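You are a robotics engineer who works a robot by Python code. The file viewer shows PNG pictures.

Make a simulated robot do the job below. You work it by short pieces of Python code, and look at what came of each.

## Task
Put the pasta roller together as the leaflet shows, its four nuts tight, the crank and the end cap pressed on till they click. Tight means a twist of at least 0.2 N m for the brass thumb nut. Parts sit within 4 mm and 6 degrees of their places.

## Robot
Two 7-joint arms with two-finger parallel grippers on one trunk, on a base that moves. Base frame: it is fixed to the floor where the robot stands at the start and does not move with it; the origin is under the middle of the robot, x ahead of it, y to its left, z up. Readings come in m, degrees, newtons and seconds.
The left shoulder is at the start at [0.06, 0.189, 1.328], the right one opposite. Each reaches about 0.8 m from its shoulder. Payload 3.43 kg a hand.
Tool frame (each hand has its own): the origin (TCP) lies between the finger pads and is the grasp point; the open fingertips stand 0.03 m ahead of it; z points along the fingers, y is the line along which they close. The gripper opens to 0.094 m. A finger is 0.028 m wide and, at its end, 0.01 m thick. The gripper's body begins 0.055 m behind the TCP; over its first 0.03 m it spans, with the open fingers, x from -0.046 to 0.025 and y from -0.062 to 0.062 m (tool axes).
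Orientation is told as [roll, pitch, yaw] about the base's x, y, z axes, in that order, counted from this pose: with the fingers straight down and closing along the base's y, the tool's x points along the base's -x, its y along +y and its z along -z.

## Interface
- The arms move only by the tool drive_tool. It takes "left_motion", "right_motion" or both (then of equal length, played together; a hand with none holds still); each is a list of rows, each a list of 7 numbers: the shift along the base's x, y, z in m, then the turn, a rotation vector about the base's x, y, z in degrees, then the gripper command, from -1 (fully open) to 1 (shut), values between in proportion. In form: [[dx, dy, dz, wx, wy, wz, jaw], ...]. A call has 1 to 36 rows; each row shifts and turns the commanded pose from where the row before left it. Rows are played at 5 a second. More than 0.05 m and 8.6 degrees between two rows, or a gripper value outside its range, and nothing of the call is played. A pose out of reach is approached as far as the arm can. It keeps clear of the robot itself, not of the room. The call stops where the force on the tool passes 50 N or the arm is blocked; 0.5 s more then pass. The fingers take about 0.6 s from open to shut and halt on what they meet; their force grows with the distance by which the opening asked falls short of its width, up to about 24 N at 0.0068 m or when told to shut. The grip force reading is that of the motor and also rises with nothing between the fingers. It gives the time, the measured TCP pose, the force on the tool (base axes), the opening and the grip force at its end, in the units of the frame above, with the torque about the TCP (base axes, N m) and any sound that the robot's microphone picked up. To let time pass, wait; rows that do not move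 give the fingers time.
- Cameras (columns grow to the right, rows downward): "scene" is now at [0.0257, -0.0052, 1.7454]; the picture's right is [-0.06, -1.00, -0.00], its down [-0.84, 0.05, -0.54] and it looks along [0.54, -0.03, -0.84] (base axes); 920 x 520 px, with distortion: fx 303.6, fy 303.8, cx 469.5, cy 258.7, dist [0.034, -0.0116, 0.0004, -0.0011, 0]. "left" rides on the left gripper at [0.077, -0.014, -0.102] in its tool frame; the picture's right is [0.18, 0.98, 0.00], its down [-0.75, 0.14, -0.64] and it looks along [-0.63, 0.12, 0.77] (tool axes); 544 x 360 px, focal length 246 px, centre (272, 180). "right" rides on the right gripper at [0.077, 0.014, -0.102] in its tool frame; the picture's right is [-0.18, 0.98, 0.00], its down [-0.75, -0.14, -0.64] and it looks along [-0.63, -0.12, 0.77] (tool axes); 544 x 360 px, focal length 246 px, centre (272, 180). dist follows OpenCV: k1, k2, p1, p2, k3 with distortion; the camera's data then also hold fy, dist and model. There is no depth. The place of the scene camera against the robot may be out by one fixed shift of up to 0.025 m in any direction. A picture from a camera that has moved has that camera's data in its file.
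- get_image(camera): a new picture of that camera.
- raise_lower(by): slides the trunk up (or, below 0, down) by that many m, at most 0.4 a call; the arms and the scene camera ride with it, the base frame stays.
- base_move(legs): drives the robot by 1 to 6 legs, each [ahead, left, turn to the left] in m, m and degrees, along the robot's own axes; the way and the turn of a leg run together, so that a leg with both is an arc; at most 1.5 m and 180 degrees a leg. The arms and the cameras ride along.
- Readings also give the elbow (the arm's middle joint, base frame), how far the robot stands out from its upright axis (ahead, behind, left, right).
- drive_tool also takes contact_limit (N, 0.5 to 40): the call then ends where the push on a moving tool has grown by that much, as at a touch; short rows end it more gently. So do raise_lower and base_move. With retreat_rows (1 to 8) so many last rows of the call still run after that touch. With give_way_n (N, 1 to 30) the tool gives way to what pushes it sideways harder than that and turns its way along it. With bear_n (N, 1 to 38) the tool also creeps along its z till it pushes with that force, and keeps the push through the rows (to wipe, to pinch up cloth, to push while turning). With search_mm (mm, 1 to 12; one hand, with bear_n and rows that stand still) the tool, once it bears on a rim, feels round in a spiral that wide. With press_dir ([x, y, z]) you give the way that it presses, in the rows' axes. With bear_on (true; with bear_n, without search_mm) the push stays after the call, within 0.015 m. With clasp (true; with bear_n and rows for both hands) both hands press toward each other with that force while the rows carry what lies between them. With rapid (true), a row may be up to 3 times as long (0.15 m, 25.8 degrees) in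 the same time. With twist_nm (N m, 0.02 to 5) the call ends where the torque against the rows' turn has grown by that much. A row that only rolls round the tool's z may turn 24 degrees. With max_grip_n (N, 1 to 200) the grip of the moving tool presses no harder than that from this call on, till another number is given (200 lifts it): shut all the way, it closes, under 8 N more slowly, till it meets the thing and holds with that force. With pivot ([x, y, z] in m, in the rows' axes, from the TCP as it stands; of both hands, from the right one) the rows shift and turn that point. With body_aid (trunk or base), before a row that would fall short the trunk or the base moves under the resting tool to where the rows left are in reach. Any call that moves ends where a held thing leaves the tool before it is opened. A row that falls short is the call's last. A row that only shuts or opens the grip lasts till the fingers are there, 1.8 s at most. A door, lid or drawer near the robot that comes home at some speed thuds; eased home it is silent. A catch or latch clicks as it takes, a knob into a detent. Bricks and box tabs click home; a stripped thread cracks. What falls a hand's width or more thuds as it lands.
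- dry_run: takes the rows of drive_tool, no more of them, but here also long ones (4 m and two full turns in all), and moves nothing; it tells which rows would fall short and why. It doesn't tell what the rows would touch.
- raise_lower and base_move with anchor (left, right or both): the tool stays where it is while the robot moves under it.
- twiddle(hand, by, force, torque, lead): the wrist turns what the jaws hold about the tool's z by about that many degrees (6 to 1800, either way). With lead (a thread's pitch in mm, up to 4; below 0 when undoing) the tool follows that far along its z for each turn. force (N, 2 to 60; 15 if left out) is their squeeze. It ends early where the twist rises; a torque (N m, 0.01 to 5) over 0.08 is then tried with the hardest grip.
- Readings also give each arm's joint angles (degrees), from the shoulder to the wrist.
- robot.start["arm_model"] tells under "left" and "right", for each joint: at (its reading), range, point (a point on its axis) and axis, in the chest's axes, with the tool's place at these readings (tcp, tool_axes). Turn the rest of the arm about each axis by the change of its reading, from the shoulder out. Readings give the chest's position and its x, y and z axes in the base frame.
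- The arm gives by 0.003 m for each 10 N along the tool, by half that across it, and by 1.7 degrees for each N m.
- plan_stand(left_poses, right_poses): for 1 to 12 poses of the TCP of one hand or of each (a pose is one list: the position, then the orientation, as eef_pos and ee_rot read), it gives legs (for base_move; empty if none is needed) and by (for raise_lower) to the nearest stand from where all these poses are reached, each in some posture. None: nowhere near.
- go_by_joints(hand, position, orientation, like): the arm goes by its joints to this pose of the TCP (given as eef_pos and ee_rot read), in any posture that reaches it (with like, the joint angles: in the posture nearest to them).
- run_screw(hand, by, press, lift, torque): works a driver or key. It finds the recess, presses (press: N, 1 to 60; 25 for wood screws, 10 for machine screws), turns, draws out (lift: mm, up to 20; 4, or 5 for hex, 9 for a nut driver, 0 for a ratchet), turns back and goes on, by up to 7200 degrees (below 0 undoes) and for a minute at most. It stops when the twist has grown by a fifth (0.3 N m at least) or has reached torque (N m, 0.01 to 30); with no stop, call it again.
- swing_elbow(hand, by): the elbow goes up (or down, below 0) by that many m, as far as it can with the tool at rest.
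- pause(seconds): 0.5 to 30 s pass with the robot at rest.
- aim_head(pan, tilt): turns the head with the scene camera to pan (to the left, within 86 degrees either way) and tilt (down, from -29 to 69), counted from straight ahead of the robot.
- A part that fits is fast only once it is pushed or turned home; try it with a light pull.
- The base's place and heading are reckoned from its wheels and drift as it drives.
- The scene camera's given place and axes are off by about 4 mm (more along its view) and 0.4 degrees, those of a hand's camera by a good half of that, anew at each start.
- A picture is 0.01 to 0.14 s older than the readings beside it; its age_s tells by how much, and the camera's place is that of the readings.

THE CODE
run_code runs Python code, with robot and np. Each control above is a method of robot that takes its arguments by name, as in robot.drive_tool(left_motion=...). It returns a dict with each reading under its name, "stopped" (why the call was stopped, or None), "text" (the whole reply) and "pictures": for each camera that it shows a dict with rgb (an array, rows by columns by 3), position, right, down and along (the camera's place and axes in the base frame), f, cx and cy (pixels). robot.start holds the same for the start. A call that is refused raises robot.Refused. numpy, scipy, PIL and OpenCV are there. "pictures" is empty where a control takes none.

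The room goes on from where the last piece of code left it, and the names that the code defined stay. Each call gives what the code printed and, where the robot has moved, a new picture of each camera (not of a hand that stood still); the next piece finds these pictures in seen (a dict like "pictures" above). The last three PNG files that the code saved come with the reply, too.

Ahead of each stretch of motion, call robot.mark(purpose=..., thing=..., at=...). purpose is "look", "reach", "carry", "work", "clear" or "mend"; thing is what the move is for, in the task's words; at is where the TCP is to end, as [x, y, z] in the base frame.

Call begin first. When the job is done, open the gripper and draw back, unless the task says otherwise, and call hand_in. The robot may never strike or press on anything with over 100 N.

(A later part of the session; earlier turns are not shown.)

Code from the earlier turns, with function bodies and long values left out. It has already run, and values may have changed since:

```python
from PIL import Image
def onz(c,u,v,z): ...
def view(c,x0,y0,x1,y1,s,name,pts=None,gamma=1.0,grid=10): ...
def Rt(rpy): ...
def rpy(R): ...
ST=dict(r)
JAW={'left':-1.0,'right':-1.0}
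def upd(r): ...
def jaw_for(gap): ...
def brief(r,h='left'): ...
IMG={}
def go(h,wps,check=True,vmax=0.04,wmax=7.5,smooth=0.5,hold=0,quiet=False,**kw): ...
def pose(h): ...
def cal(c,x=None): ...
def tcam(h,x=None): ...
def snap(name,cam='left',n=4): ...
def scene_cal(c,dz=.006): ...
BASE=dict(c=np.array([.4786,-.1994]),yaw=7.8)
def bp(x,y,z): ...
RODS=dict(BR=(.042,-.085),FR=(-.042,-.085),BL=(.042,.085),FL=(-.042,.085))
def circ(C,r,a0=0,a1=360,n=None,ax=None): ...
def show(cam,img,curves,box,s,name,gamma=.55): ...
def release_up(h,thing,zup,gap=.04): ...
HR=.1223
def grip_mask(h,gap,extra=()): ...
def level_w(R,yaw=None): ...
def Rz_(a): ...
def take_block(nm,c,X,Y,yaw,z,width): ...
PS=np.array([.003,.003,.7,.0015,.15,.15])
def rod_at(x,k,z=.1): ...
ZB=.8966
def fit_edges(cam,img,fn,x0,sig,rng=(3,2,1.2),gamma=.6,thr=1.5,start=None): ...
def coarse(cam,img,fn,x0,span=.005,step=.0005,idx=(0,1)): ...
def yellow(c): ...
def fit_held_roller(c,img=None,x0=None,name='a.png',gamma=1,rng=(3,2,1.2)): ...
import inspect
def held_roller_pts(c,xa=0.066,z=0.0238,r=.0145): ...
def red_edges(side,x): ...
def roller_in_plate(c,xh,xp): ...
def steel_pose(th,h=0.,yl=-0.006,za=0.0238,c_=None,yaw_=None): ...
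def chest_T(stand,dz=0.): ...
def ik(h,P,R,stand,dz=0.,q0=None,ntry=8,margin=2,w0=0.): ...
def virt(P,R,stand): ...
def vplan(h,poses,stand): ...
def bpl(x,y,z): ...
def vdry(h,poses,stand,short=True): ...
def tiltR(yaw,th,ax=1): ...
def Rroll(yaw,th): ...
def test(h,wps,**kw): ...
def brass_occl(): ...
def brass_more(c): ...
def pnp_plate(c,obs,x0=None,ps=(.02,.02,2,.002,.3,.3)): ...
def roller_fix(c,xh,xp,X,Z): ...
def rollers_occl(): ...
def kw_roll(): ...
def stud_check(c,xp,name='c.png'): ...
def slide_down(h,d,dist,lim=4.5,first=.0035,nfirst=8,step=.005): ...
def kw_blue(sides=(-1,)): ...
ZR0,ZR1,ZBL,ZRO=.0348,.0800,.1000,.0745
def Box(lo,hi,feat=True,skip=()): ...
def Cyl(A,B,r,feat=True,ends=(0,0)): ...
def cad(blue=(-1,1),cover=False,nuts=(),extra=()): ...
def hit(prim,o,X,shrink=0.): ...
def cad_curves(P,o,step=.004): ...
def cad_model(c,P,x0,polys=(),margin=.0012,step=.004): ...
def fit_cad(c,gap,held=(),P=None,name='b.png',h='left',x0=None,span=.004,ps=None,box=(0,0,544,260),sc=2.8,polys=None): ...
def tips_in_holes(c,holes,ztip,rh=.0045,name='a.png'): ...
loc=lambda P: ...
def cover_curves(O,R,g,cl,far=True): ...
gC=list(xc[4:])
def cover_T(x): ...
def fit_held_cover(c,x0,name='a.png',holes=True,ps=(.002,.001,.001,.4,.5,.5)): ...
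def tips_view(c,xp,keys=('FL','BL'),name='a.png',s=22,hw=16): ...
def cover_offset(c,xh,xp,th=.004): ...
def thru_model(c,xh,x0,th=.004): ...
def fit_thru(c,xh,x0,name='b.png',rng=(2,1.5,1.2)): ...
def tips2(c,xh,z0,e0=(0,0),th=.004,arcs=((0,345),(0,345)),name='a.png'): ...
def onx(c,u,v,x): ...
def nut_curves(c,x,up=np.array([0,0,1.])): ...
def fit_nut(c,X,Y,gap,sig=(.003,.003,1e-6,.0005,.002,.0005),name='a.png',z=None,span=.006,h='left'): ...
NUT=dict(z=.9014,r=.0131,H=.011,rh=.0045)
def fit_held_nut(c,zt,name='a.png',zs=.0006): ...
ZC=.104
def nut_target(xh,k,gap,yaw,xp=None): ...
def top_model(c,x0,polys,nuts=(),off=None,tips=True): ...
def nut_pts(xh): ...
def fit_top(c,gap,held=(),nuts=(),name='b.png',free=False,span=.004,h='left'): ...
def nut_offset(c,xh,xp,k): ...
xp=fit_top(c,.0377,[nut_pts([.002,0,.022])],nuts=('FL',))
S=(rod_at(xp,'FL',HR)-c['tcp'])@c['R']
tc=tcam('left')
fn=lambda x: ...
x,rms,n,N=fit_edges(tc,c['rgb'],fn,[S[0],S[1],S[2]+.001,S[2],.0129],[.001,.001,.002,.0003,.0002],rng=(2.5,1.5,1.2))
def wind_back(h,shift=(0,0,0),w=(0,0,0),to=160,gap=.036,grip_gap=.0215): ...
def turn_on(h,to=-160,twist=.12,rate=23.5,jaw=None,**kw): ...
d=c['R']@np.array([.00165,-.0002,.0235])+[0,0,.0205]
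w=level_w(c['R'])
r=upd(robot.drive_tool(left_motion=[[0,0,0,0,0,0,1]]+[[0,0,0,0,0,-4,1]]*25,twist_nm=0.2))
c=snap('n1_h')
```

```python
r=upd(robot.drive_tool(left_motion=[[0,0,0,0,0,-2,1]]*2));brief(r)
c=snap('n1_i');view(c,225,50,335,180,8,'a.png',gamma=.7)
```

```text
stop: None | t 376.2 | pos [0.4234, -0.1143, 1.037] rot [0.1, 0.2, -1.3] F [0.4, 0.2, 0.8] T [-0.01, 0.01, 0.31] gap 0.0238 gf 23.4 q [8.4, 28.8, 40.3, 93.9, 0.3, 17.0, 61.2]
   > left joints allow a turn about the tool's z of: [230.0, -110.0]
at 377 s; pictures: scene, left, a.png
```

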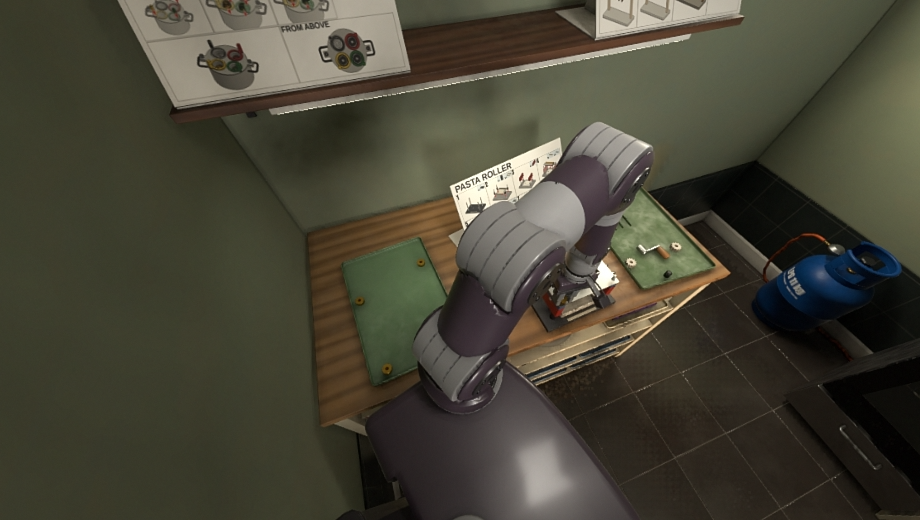

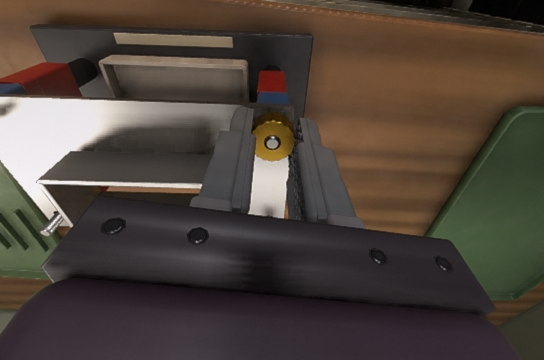

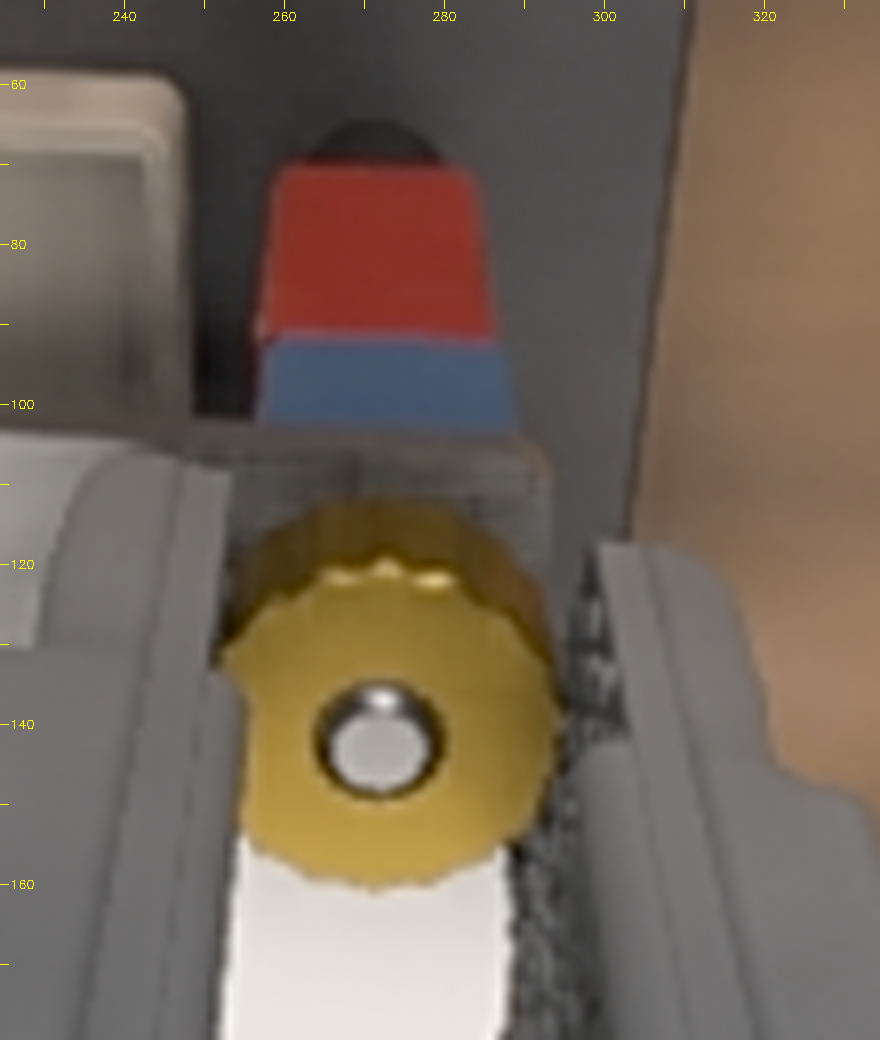

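```python
cc=cal(IMG['n1_a']);PC=onz(cc,494.5,108,NUT['z']);print('C',PC)
for z in(.893,.897):
    print(z,'front rim',onz(cc,330,4,z),onz(cc,500,54,z),'left rim',onz(cc,520,139,z),onz(cc,430,222,z))
cc=cal(IMG['cv_a']);print('B',onz(cc,399.5,178,NUT['z']),'rim',onz(cc,440,146,.895),onz(cc,410,210,.895))
s=scene_cal(IMG['L3']);print('scene',[onz(s,*uv,NUT['z']).round(4) for uv in((386,367.7),(358.2,299.3),(420,260.7))])
print([onz(s,*uv,.895).round(4) for uv in((372,385),(340,262),(419,235.5),(449,302))])
view(IMG['n1_a'],400,20,544,200,6,'a.png',gamma=.6)
```

```text
C [0.4084 0.3741 0.9014]
0.893 front rim [0.4009 0.2485 0.893 ] [0.3837 0.355  0.893 ] left rim [0.4187 0.4228 0.893 ] [0.517  0.4326 0.893 ]
0.897 front rim [0.4009 0.2476 0.897 ] [0.3841 0.3515 0.897 ] left rim [0.4183 0.4177 0.897 ] [0.5142 0.4272 0.897 ]
B [0.6359 0.431  0.9014] rim [0.6048 0.453  0.895 ] [0.6788 0.4653 0.895 ]
scene [array([0.4146, 0.3807, 0.9014]), array([0.6426, 0.4379, 0.9014]), array([0.7324, 0.2308, 0.9014])]
[array([0.3831, 0.4217, 0.895 ]), array([0.805 , 0.4876, 0.895 ]), array([0.8459, 0.2142, 0.895 ]), array([0.5603, 0.1733, 0.895 ])]
at 377 s; pictures: a.png
```

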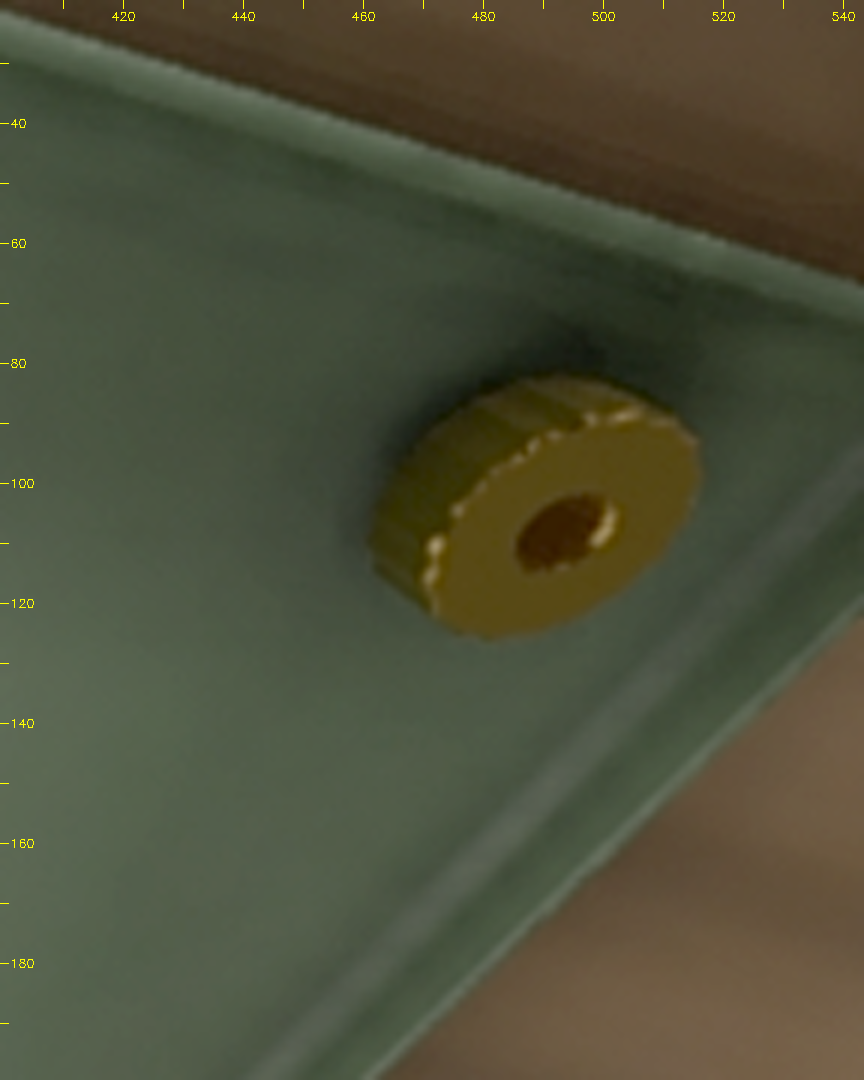

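```python
def reach_nut(nm,P,yaw,via):
    j2=jaw_for(.044);robot.mark(purpose='reach',thing='thumb nut',at=[float(P[0]),float(P[1]),0.921])
    W=[(q,(0,0,y_),j2) for q,y_ in via]+[((P[0],P[1]-.012,1.0),(0,0,yaw),j2),((P[0],P[1],0.95),(0,0,yaw),j2,.028)]
    r=go('left',W,vmax=.046)
    c=snap(nm);print(c['tcp'],rpy(c['R']));xn=fit_nut(c,P[0],P[1],.044,sig=(.003,.003,1e-6,.0003,.0005,.0003),span=.007);return c,xn
release_up('left','thumb nut',1.075,gap=.042)
c=snap('n1_j');Image.fromarray(c['rgb']).resize((1088,720),Image.BICUBIC).save('b.png')
c,xn=reach_nut('n2_a',PC,12,[((0.47,0.05,1.07),5),((0.46,0.24,1.04),10)])
```

```text
stop: None | t 378.8 | pos [0.4222, -0.1149, 1.0741] rot [0.1, 0.0, -2.1] F [0.2, 0.0, -0.3] T [0.01, -0.04, -0.01] gap 0.0419 gf 0.0 q [8.2, 23.2, 38.3, 97.1, -0.1, 21.4, 60.9]
   > left joints allow a turn about the tool's z of: [230.0, -110.0]
stop: None | t 382.2 | pos [0.4108, 0.3746, 0.9515] rot [-0.3, 0.3, 12.1] F [0.0, 1.1, -0.2] T [-0.03, 0.0, 0.02] gap 0.0436 gf 0.2 q [121.6, 16.0, 80.2, 84.1, -15.4, 0.2, -23.0]
   > left joints allow a turn about the tool's z of: [290.0, -360.0]
[0.4088 0.3759 0.9515] [-0.263   0.4117 12.1665]
nut [407.38 374.36 901.4   12.77  11.46   4.59] 0.21 62 62
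at 382 s; pictures: scene, left, b.png, a.png
```

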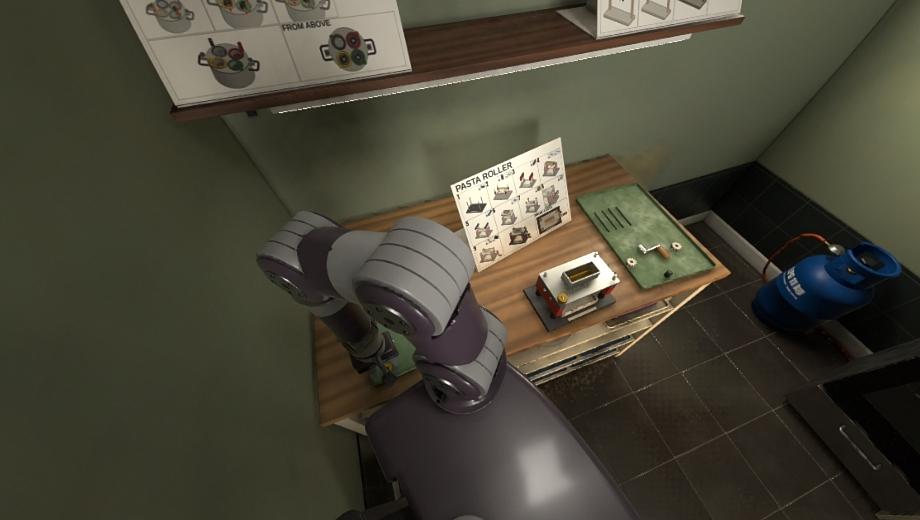

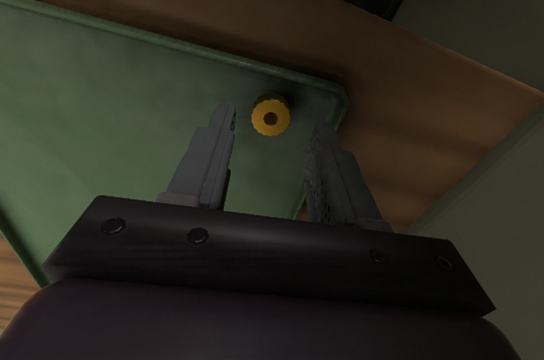

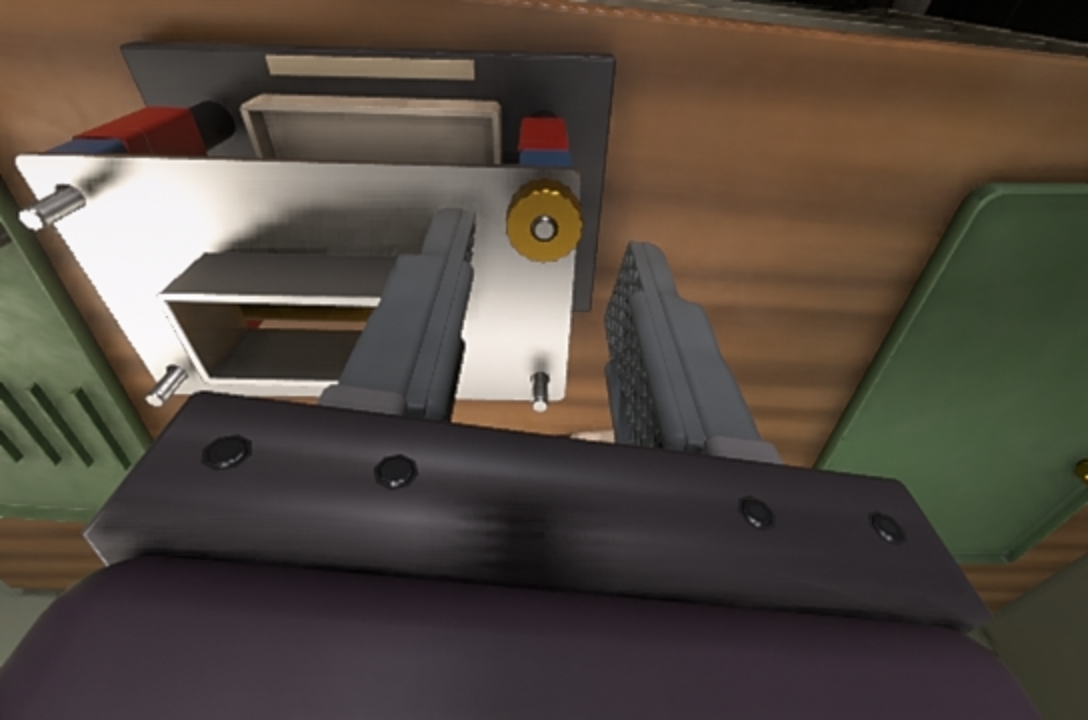

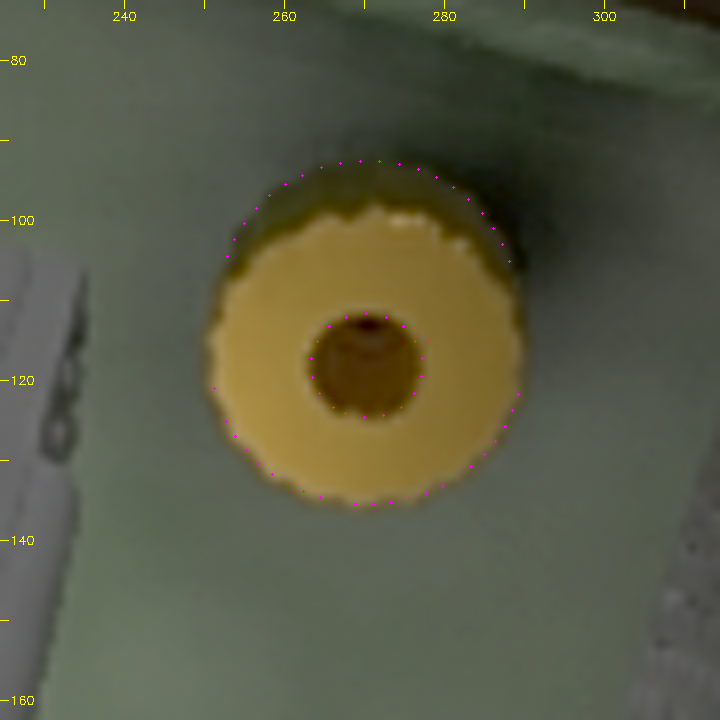

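```python
c,zg=take_block('n2_b',c,xn[0],xn[1],rpy(c['R'])[2],0.9214,0.026)
xh=fit_held_nut(c,zg-NUT['z'])
st=ST['robot x, y, heading']
for k in('BR','FR'):
  for dz in(0,.05,.085):
    for g in(.008,-.019):
        T=nut_target(xh,k,g,90);print(k,dz,g,ik('left',T,Rt((0,0,90)),st,dz=dz,q0=[10,56,18,56,0,50,150],margin=0))
```

```text
stop: None | t 384.4 | pos [0.4087, 0.3736, 0.921] rot [-0.1, -0.2, 12.1] F [0.1, 0.1, -0.1] T [0.01, -0.04, 0.03] gap 0.0252 gf 23.9 q [121.9, 18.3, 88.6, 73.2, -15.2, -0.3, -23.4]
   > left joints allow a turn about the tool's z of: [290.0, -360.0]
[0.4063 0.374  0.9224] [ 0.0687 -0.3219 12.161 ]
held nut [-0.08 -0.03 20.14  4.66 12.9 ] 0.23 42 42
BR 0 0.008 (np.float64(4.7998492111013727e-05), array([ 10.938 ,  62.0966,  15.0052,  50.1884,  -0.0317,  52.7674, 150.5851]))
BR 0 -0.019 (np.float64(5.792159778205142e-05), array([ 10.9393,  65.8226,  14.9801,  48.2579,  -0.0325,  50.997 , 150.5851]))
BR 0.05 0.008 (np.float64(7.177154899057263e-05), array([ 10.9405,  69.3929,  14.6129,  46.2488,  -0.0331,  49.8031, 150.5848]))
BR 0.05 -0.019 (np.float64(9.686560162902164e-05), array([ 10.9418,  74.1186,  13.6836,  43.4371,  -0.0336,  48.8184, 150.5842]))
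BR 0.085 0.008 (np.float64(0.00010682330777574477), array([ 10.9422,  75.6465,  13.2844,  42.5027,  -0.0337,  48.624 , 150.584 ]))
BR 0.085 -0.019 (np.float64(0.0001538534975081055), array([ 10.9435,  81.335 ,  11.4042,  38.9593,  -0.0338,  48.3591, 150.5829]))
FR 0 0.008 (np.float64(4.30656553091764e-05), array([  2.2277,  54.8194,  20.0277,  58.3493,  -0.0232,  46.8649, 159.2921]))
FR 0 -0.019 (np.float64(4.229117865047528e-05), array([  2.2286,  58.4137,  20.3556,  56.4138,  -0.024 ,  44.8782, 159.2923]))
FR 0.05 0.008 (np.float64(4.134351693746771e-05), array([  2.2295,  61.7928,  20.3625,  54.4503,  -0.0246,  43.4557, 159.2923]))
FR 0.05 -0.019 (np.float64(4.1637831200273786e-05), array([  2.2304,  66.1628,  19.9953,  51.7747,  -0.0252,  42.1285, 159.2922]))
FR 0.085 0.008 (np.float64(4.2521940119849714e-05), array([  2.2307,  67.5483,  19.7978,  50.9036,  -0.0254,  41.8116, 159.2921]))
FR 0.085 -0.019 (np.float64(5.088117580489894e-05), array([  2.2317,  72.5678,  18.7814,  47.6871,  -0.0258,  41.025 , 159.2917]))
at 384 s; pictures: scene, left, a.png
```

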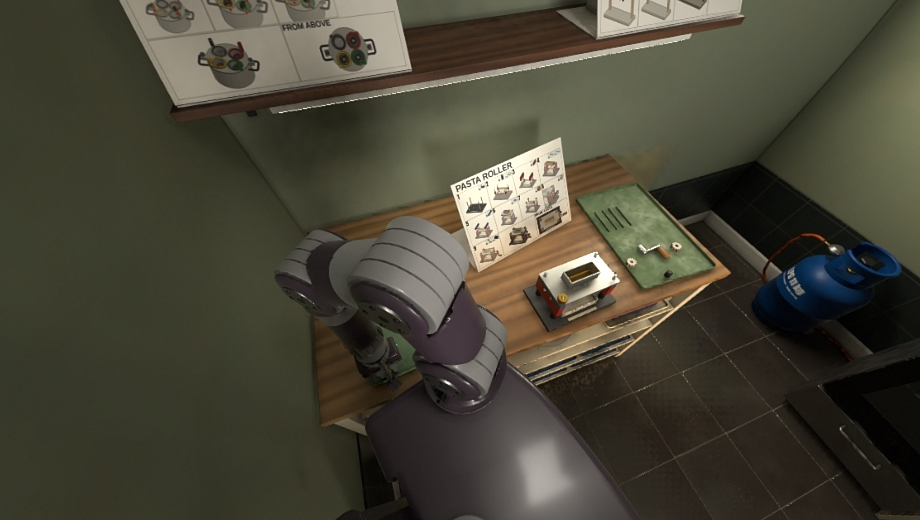

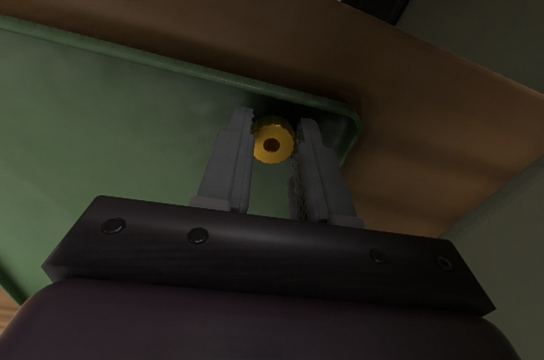

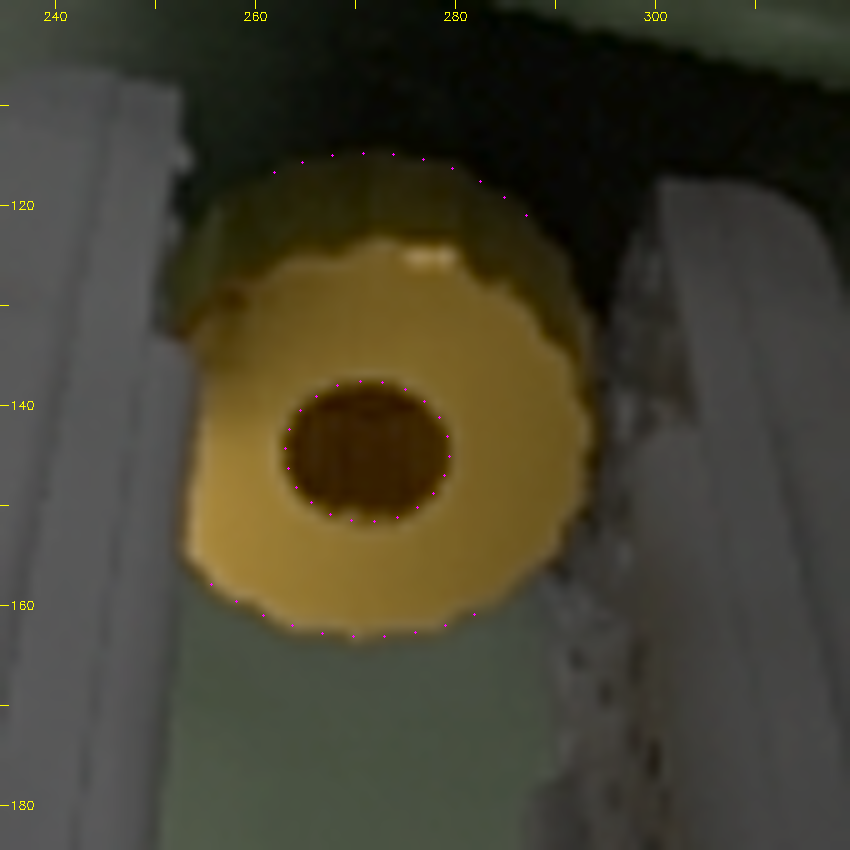

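```python
DONE=['FL']
def carry_nut(nm,xh,k,via,yaw=90):
    T=nut_target(xh,k,.007,yaw);robot.mark(purpose='carry',thing='thumb nut',at=[float(T[0]),float(T[1]),1.043])
    p,R=pose('left');y0=rpy(R)[2]
    W=[(p+[0,-.002,.04],(0,0,y0+np.sign(yaw-y0)*min(3,abs(yaw-y0))),None,.028)]+[(q,(0,0,y_)) for q,y_ in via]+[((T[0]-.008,T[1]+.022,1.078),(0,0,yaw)),(T,(0,0,yaw),None,.016)]
    r=go('left',W,vmax=.045)
    c=snap(nm);print(c['tcp'],rpy(c['R']))
    xp=fit_top(c,.025,[nut_pts(xh)],nuts=DONE);return c,xp,nut_offset(c,xh,xp,k)
def lower_nut(nm,xh,k,e):
    tot=-e[2]+.017;n=int(np.ceil((tot-.008)/.003))
    rows=[[e[0],e[1],-.002,0,0,0,1]]+[[0,0,-.002,0,0,0,1]]*3+[[0,0,-(tot-.008)/n,0,0,0,1]]*n
    r=upd(robot.drive_tool(left_motion=[[float(v) for v in q] for q in rows],contact_limit=3.5));brief(r)
    c=snap(nm);xp=fit_top(c,.025,[nut_pts(xh)],nuts=DONE);return c,xp,nut_offset(c,xh,xp,k)
c,xp,e=carry_nut('n2_c',xh,'BR',[((0.47,0.24,1.04),35),((0.51,-0.03,1.082),70)])
```

```text
stop: None | t 389.4 | pos [0.5294, -0.2754, 1.0595] rot [0.0, 0.2, 90.0] F [-0.4, 0.9, 0.4] T [-0.05, -0.01, -0.03] gap 0.0252 gf 24.2 q [10.6, 67.9, 2.4, 59.3, 0.1, 50.2, 150.6]
   > left joints allow a turn about the tool's z of: [320.0, -20.0]
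[ 0.5288 -0.2733  1.0603] [ 0.002   0.0249 90.2156]
top [ 475.29 -192.21    7.21  897.18   -0.04   -0.  ]  0.23 62 67
nut->stud [-1.21  2.06 -4.59] lean [0.   0.02]
at 389 s; pictures: scene, left, b.png
```

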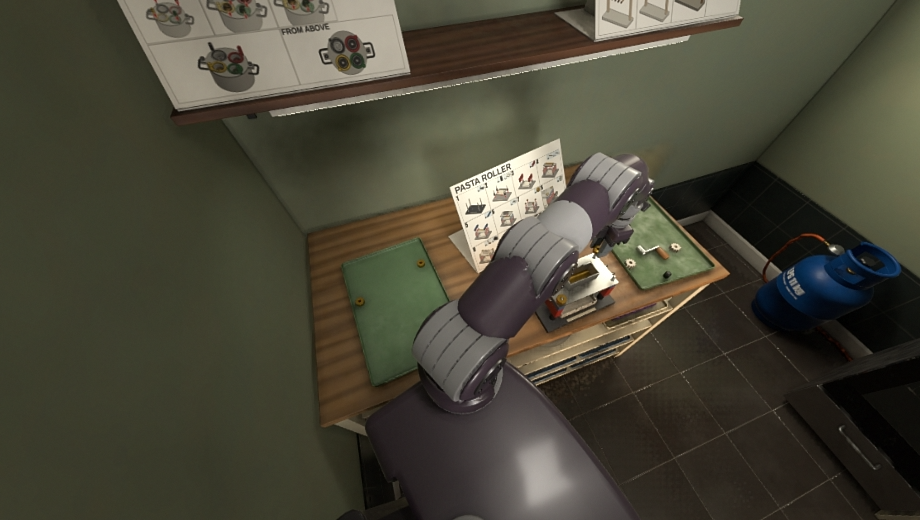

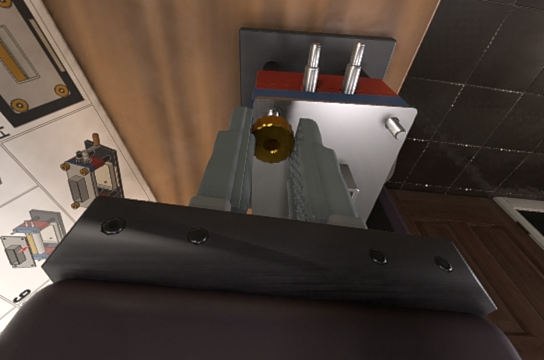

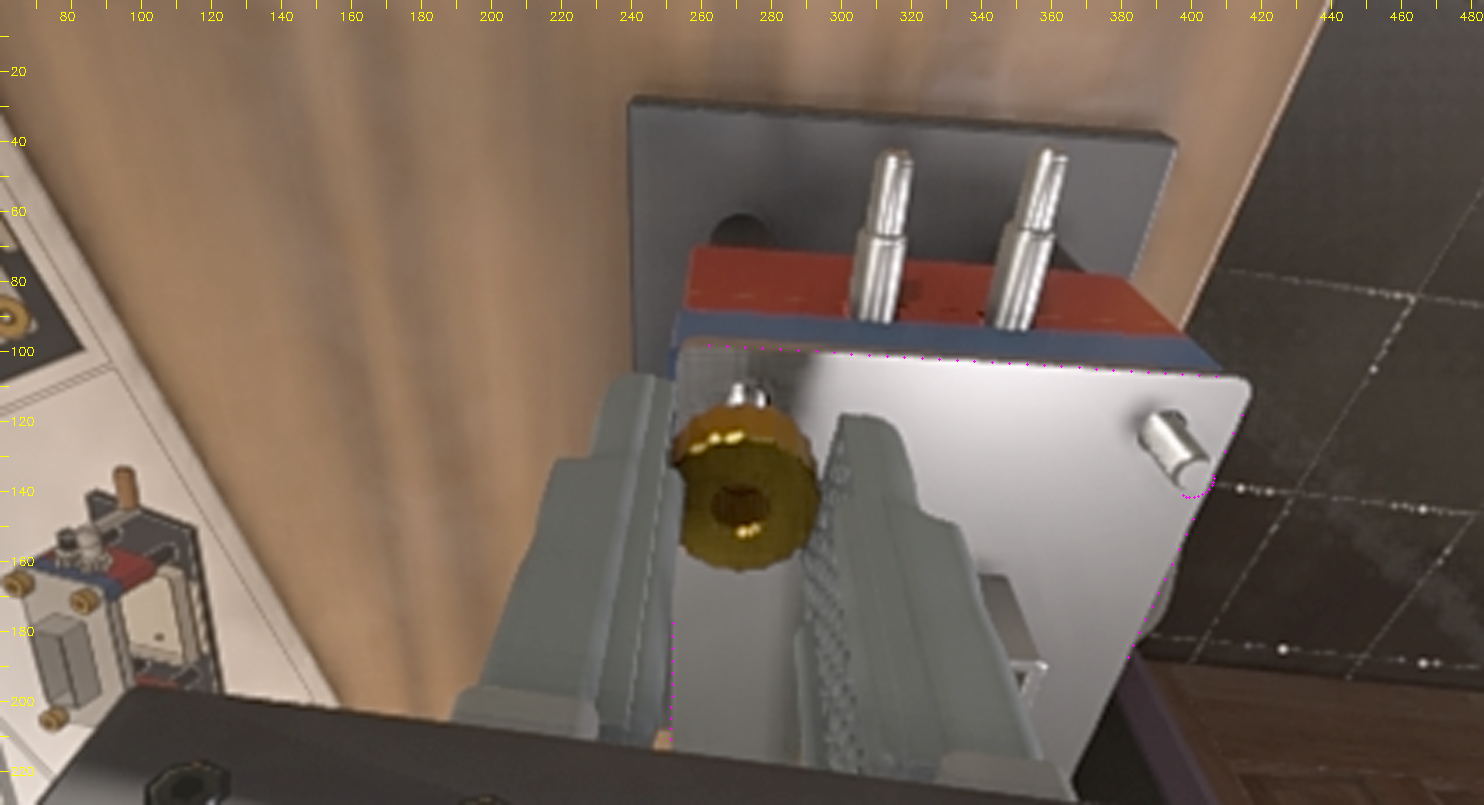

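```python
def cad_full(nuts=(),extra=()):
    ex=[Box([-gC[1],-gC[0],ZBL],[gC[1],gC[0],ZC],feat=False),Box([-.021,-.048,ZC],[.021,.048,ZC+.029],feat=False)]+[Cyl([*RODS[k],ZC],[*RODS[k],ZC+.017],.0135,feat=False) for k in nuts]
    return [p for p in cad(extra=ex+list(extra)) if not(p['t']=='cyl' and p['ends']==(0,1))]
src=inspect.getsource(top_model).replace("zx=ZC-.004 if s*o[0]>b+.004 else ZC;zy=ZC-.004 if s*o[1]>a+.004 else ZC","zx=zy=ZC").replace("az+100,az+260,12","0,345,18");exec(src)
def fit_top(c,gap,held=(),nuts=(),name='b.png',span=.003,h='left',x0=None,box=(60,0,484,230),sc=3.5,extra=()):
    x0=np.array([*BASE['c'],BASE['yaw'],ZB,0,0]) if x0 is None else np.array(x0);polys=grip_mask(h,gap,held);P=cad_full(nuts,extra)
    def mk(x):
        F1=top_model(c,x,polys,nuts);F2=cad_model(c,P,x,polys,step=.006);return lambda z:F1(z)+F2(z)
    x=coarse(c,c['rgb'],mk(x0),x0,span) if span else x0;F=mk(x)
    x,rms,n,N=fit_edges(c,c['rgb'],F,x,PS,rng=(1.8,1.4,1.2))
    print('top',(x[:6]*[1000,1000,1,1000,1,1]).round(2),round(rms,2),n,N)
    if name: show(c,c['rgb'],F(x),box,sc,name,gamma=.7)
    return x
xp=fit_top(c,.025,[nut_pts(xh)],nuts=DONE,box=(220,10,440,225),sc=6);e=nut_offset(c,xh,xp,'BR')
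fit_top(cal(IMG['n1_j']),.042,nuts=DONE,name='a.png',box=(0,10,340,225),sc=4.4)
```

```text
top [ 476.07 -193.48    7.26  897.32    0.11   -0.32] 0.34 166 175
nut->stud [-1.04  0.51 -4.37] lean [0.   0.02]
top [ 473.71 -193.09    7.15  896.67    0.08   -0.32] 0.39 327 337
at 389 s; pictures: b.png, a.png
```

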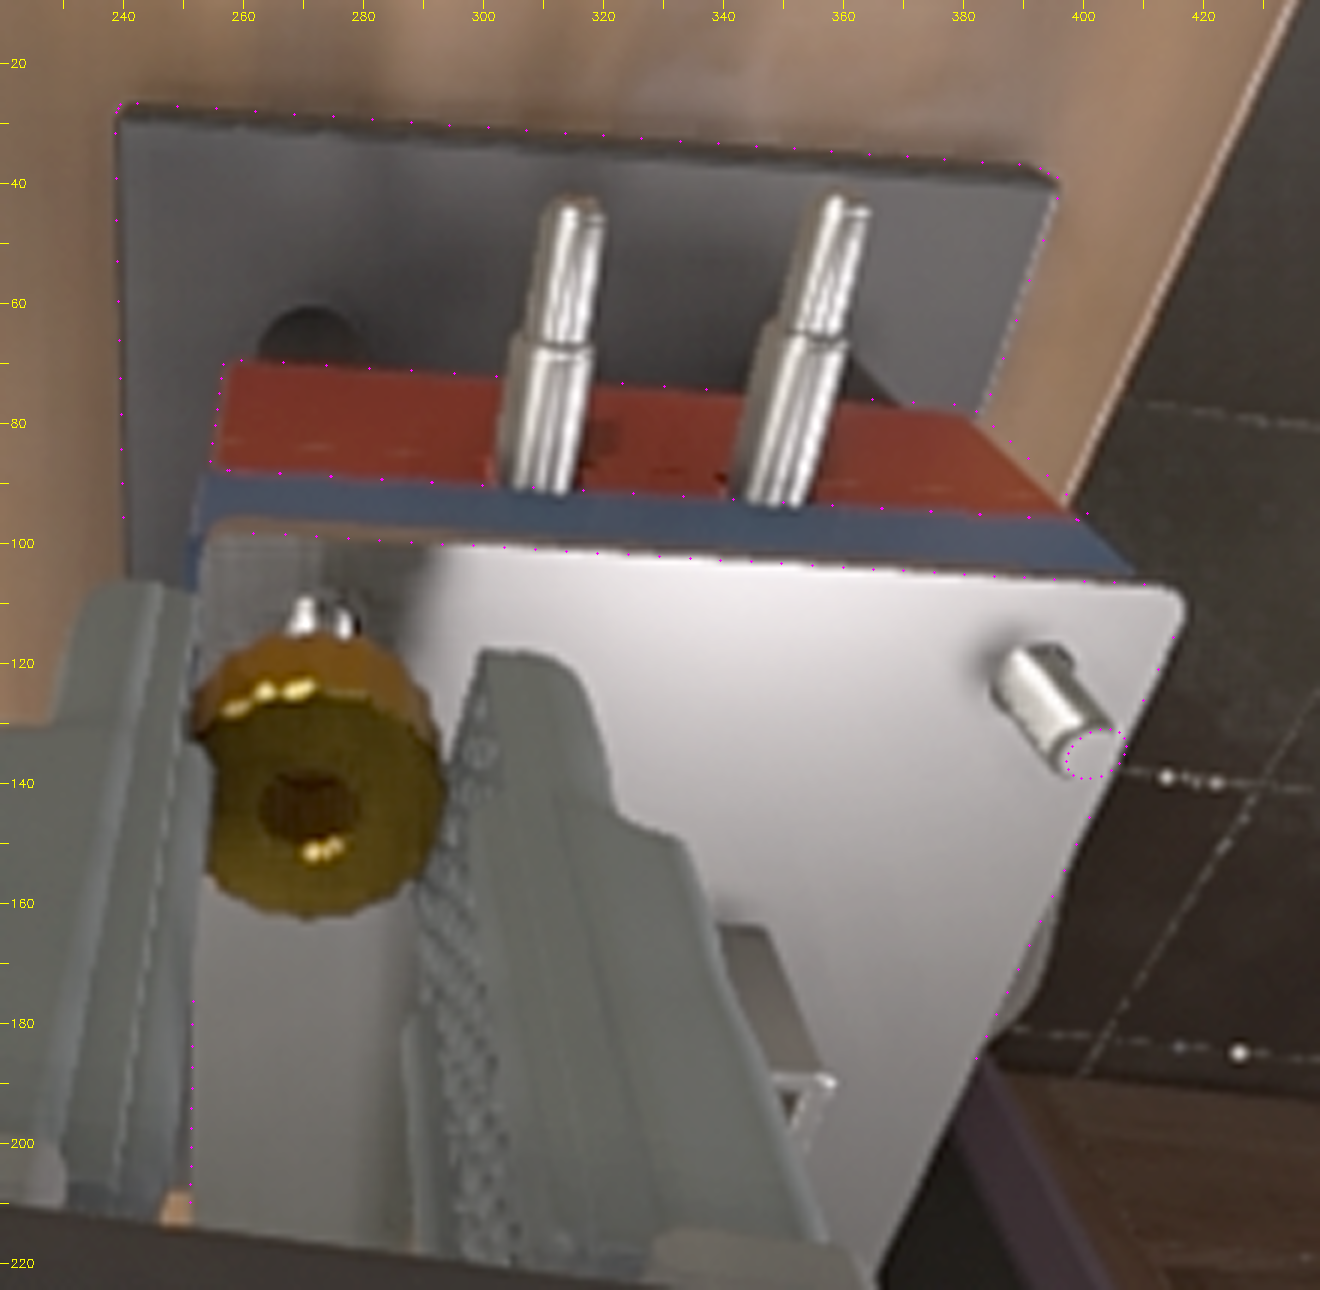

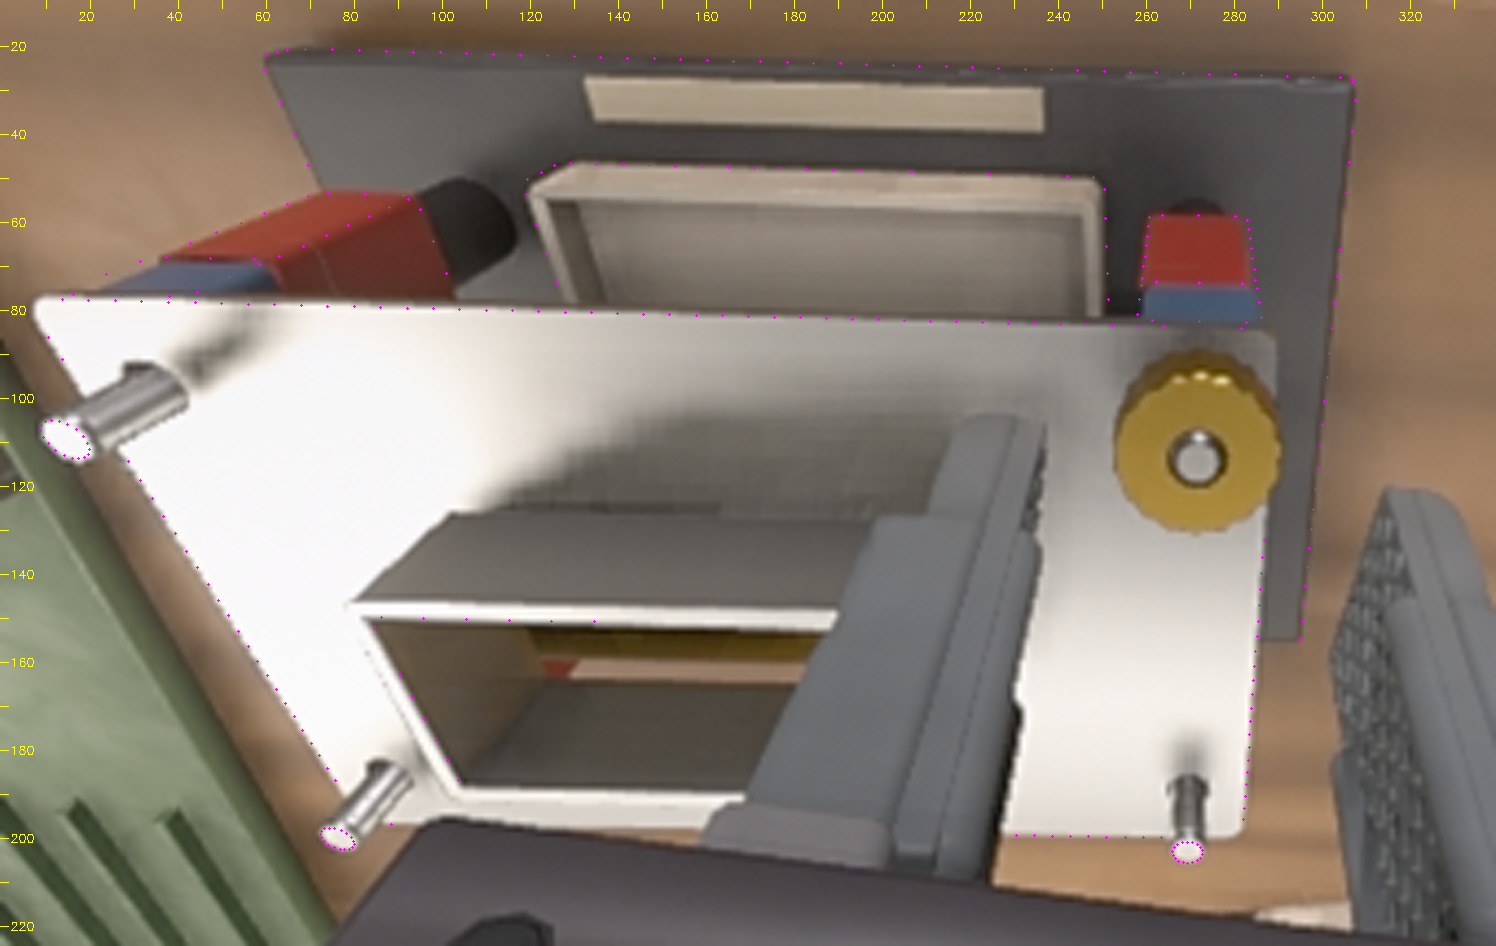

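```python
c,xp,e=lower_nut('n2_d',xh,'BR',e)
def first_stroke(xh,k):
    p,R=pose('left');S=bp(*RODS[k],1.037);robot.mark(purpose='work',thing='thumb nut',at=[float(v) for v in S])
    piv=R@np.array([xh[0],xh[1],0.]);amt=ST['left_joint angles'][6]+160-12;n=int(np.ceil(amt/23.5))
    rows=[[0,0,0,0,0,-12,1]]+[[0,0,0,0,0,-amt/n,1]]*n
    r=upd(robot.drive_tool(left_motion=rows,pivot=[float(v) for v in piv],bear_n=3,twist_nm=0.2));brief(r);return r
if e[2]>.012:
    r=first_stroke(xh,'BR');c=snap('n2_e');xh2=fit_held_nut(c,xh[2]);xp=fit_top(c,.025,[nut_pts(xh)],nuts=DONE);e=nut_offset(c,xh2,xp,'BR')
```

```text
stop: stopped in row 9 (left hand): the force on the tool changed by as much as was asked; the commanded pose now lies on the row's line, as far along as the tool got | t 391.9 | pos [0.5281, -0.2746, 1.0438] rot [-0.1, 0.2, 90.0] F [1.2, 0.2, -0.3] T [-0.01, -0.07, 0.04] gap 0.0252 gf 24.1 q [10.5, 69.9, 2.9, 58.1, 0.0, 48.9, 150.8]
   > left joints allow a turn about the tool's z of: [320.0, -20.0]
   > stopped in row 9 (left hand): the force on the tool changed by as much as was asked; the commanded pose now lies on the row's line, as far along as the tool got
top [ 475.91 -194.3     7.23  897.35    0.11   -0.25] 0.38 147 157
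nut->stud [-0.38 -0.29 12.85] lean [-0.13 -0.03]
stop: None | t 395.3 | pos [0.5293, -0.2732, 1.0412] rot [-0.2, 0.1, 139.1] F [4.0, 1.8, 1.8] T [0.0, -0.12, 0.02] gap 0.0252 gf 23.6 q [10.5, 68.6, 6.5, 55.3, -0.3, 49.5, -160.1]
   > left joints allow a turn about the tool's z of: [10.0, -330.0]
held nut [ 0.28  0.19 20.21  4.33 12.81] 0.29 41 42
top [ 476.18 -193.72    7.28  896.37   -0.03    0.02] 0.33 131 135
nut->stud [-0.15  0.1  13.72] lean [-0.18 -0.13]
at 395 s; pictures: scene, left, a.png, b.png
```

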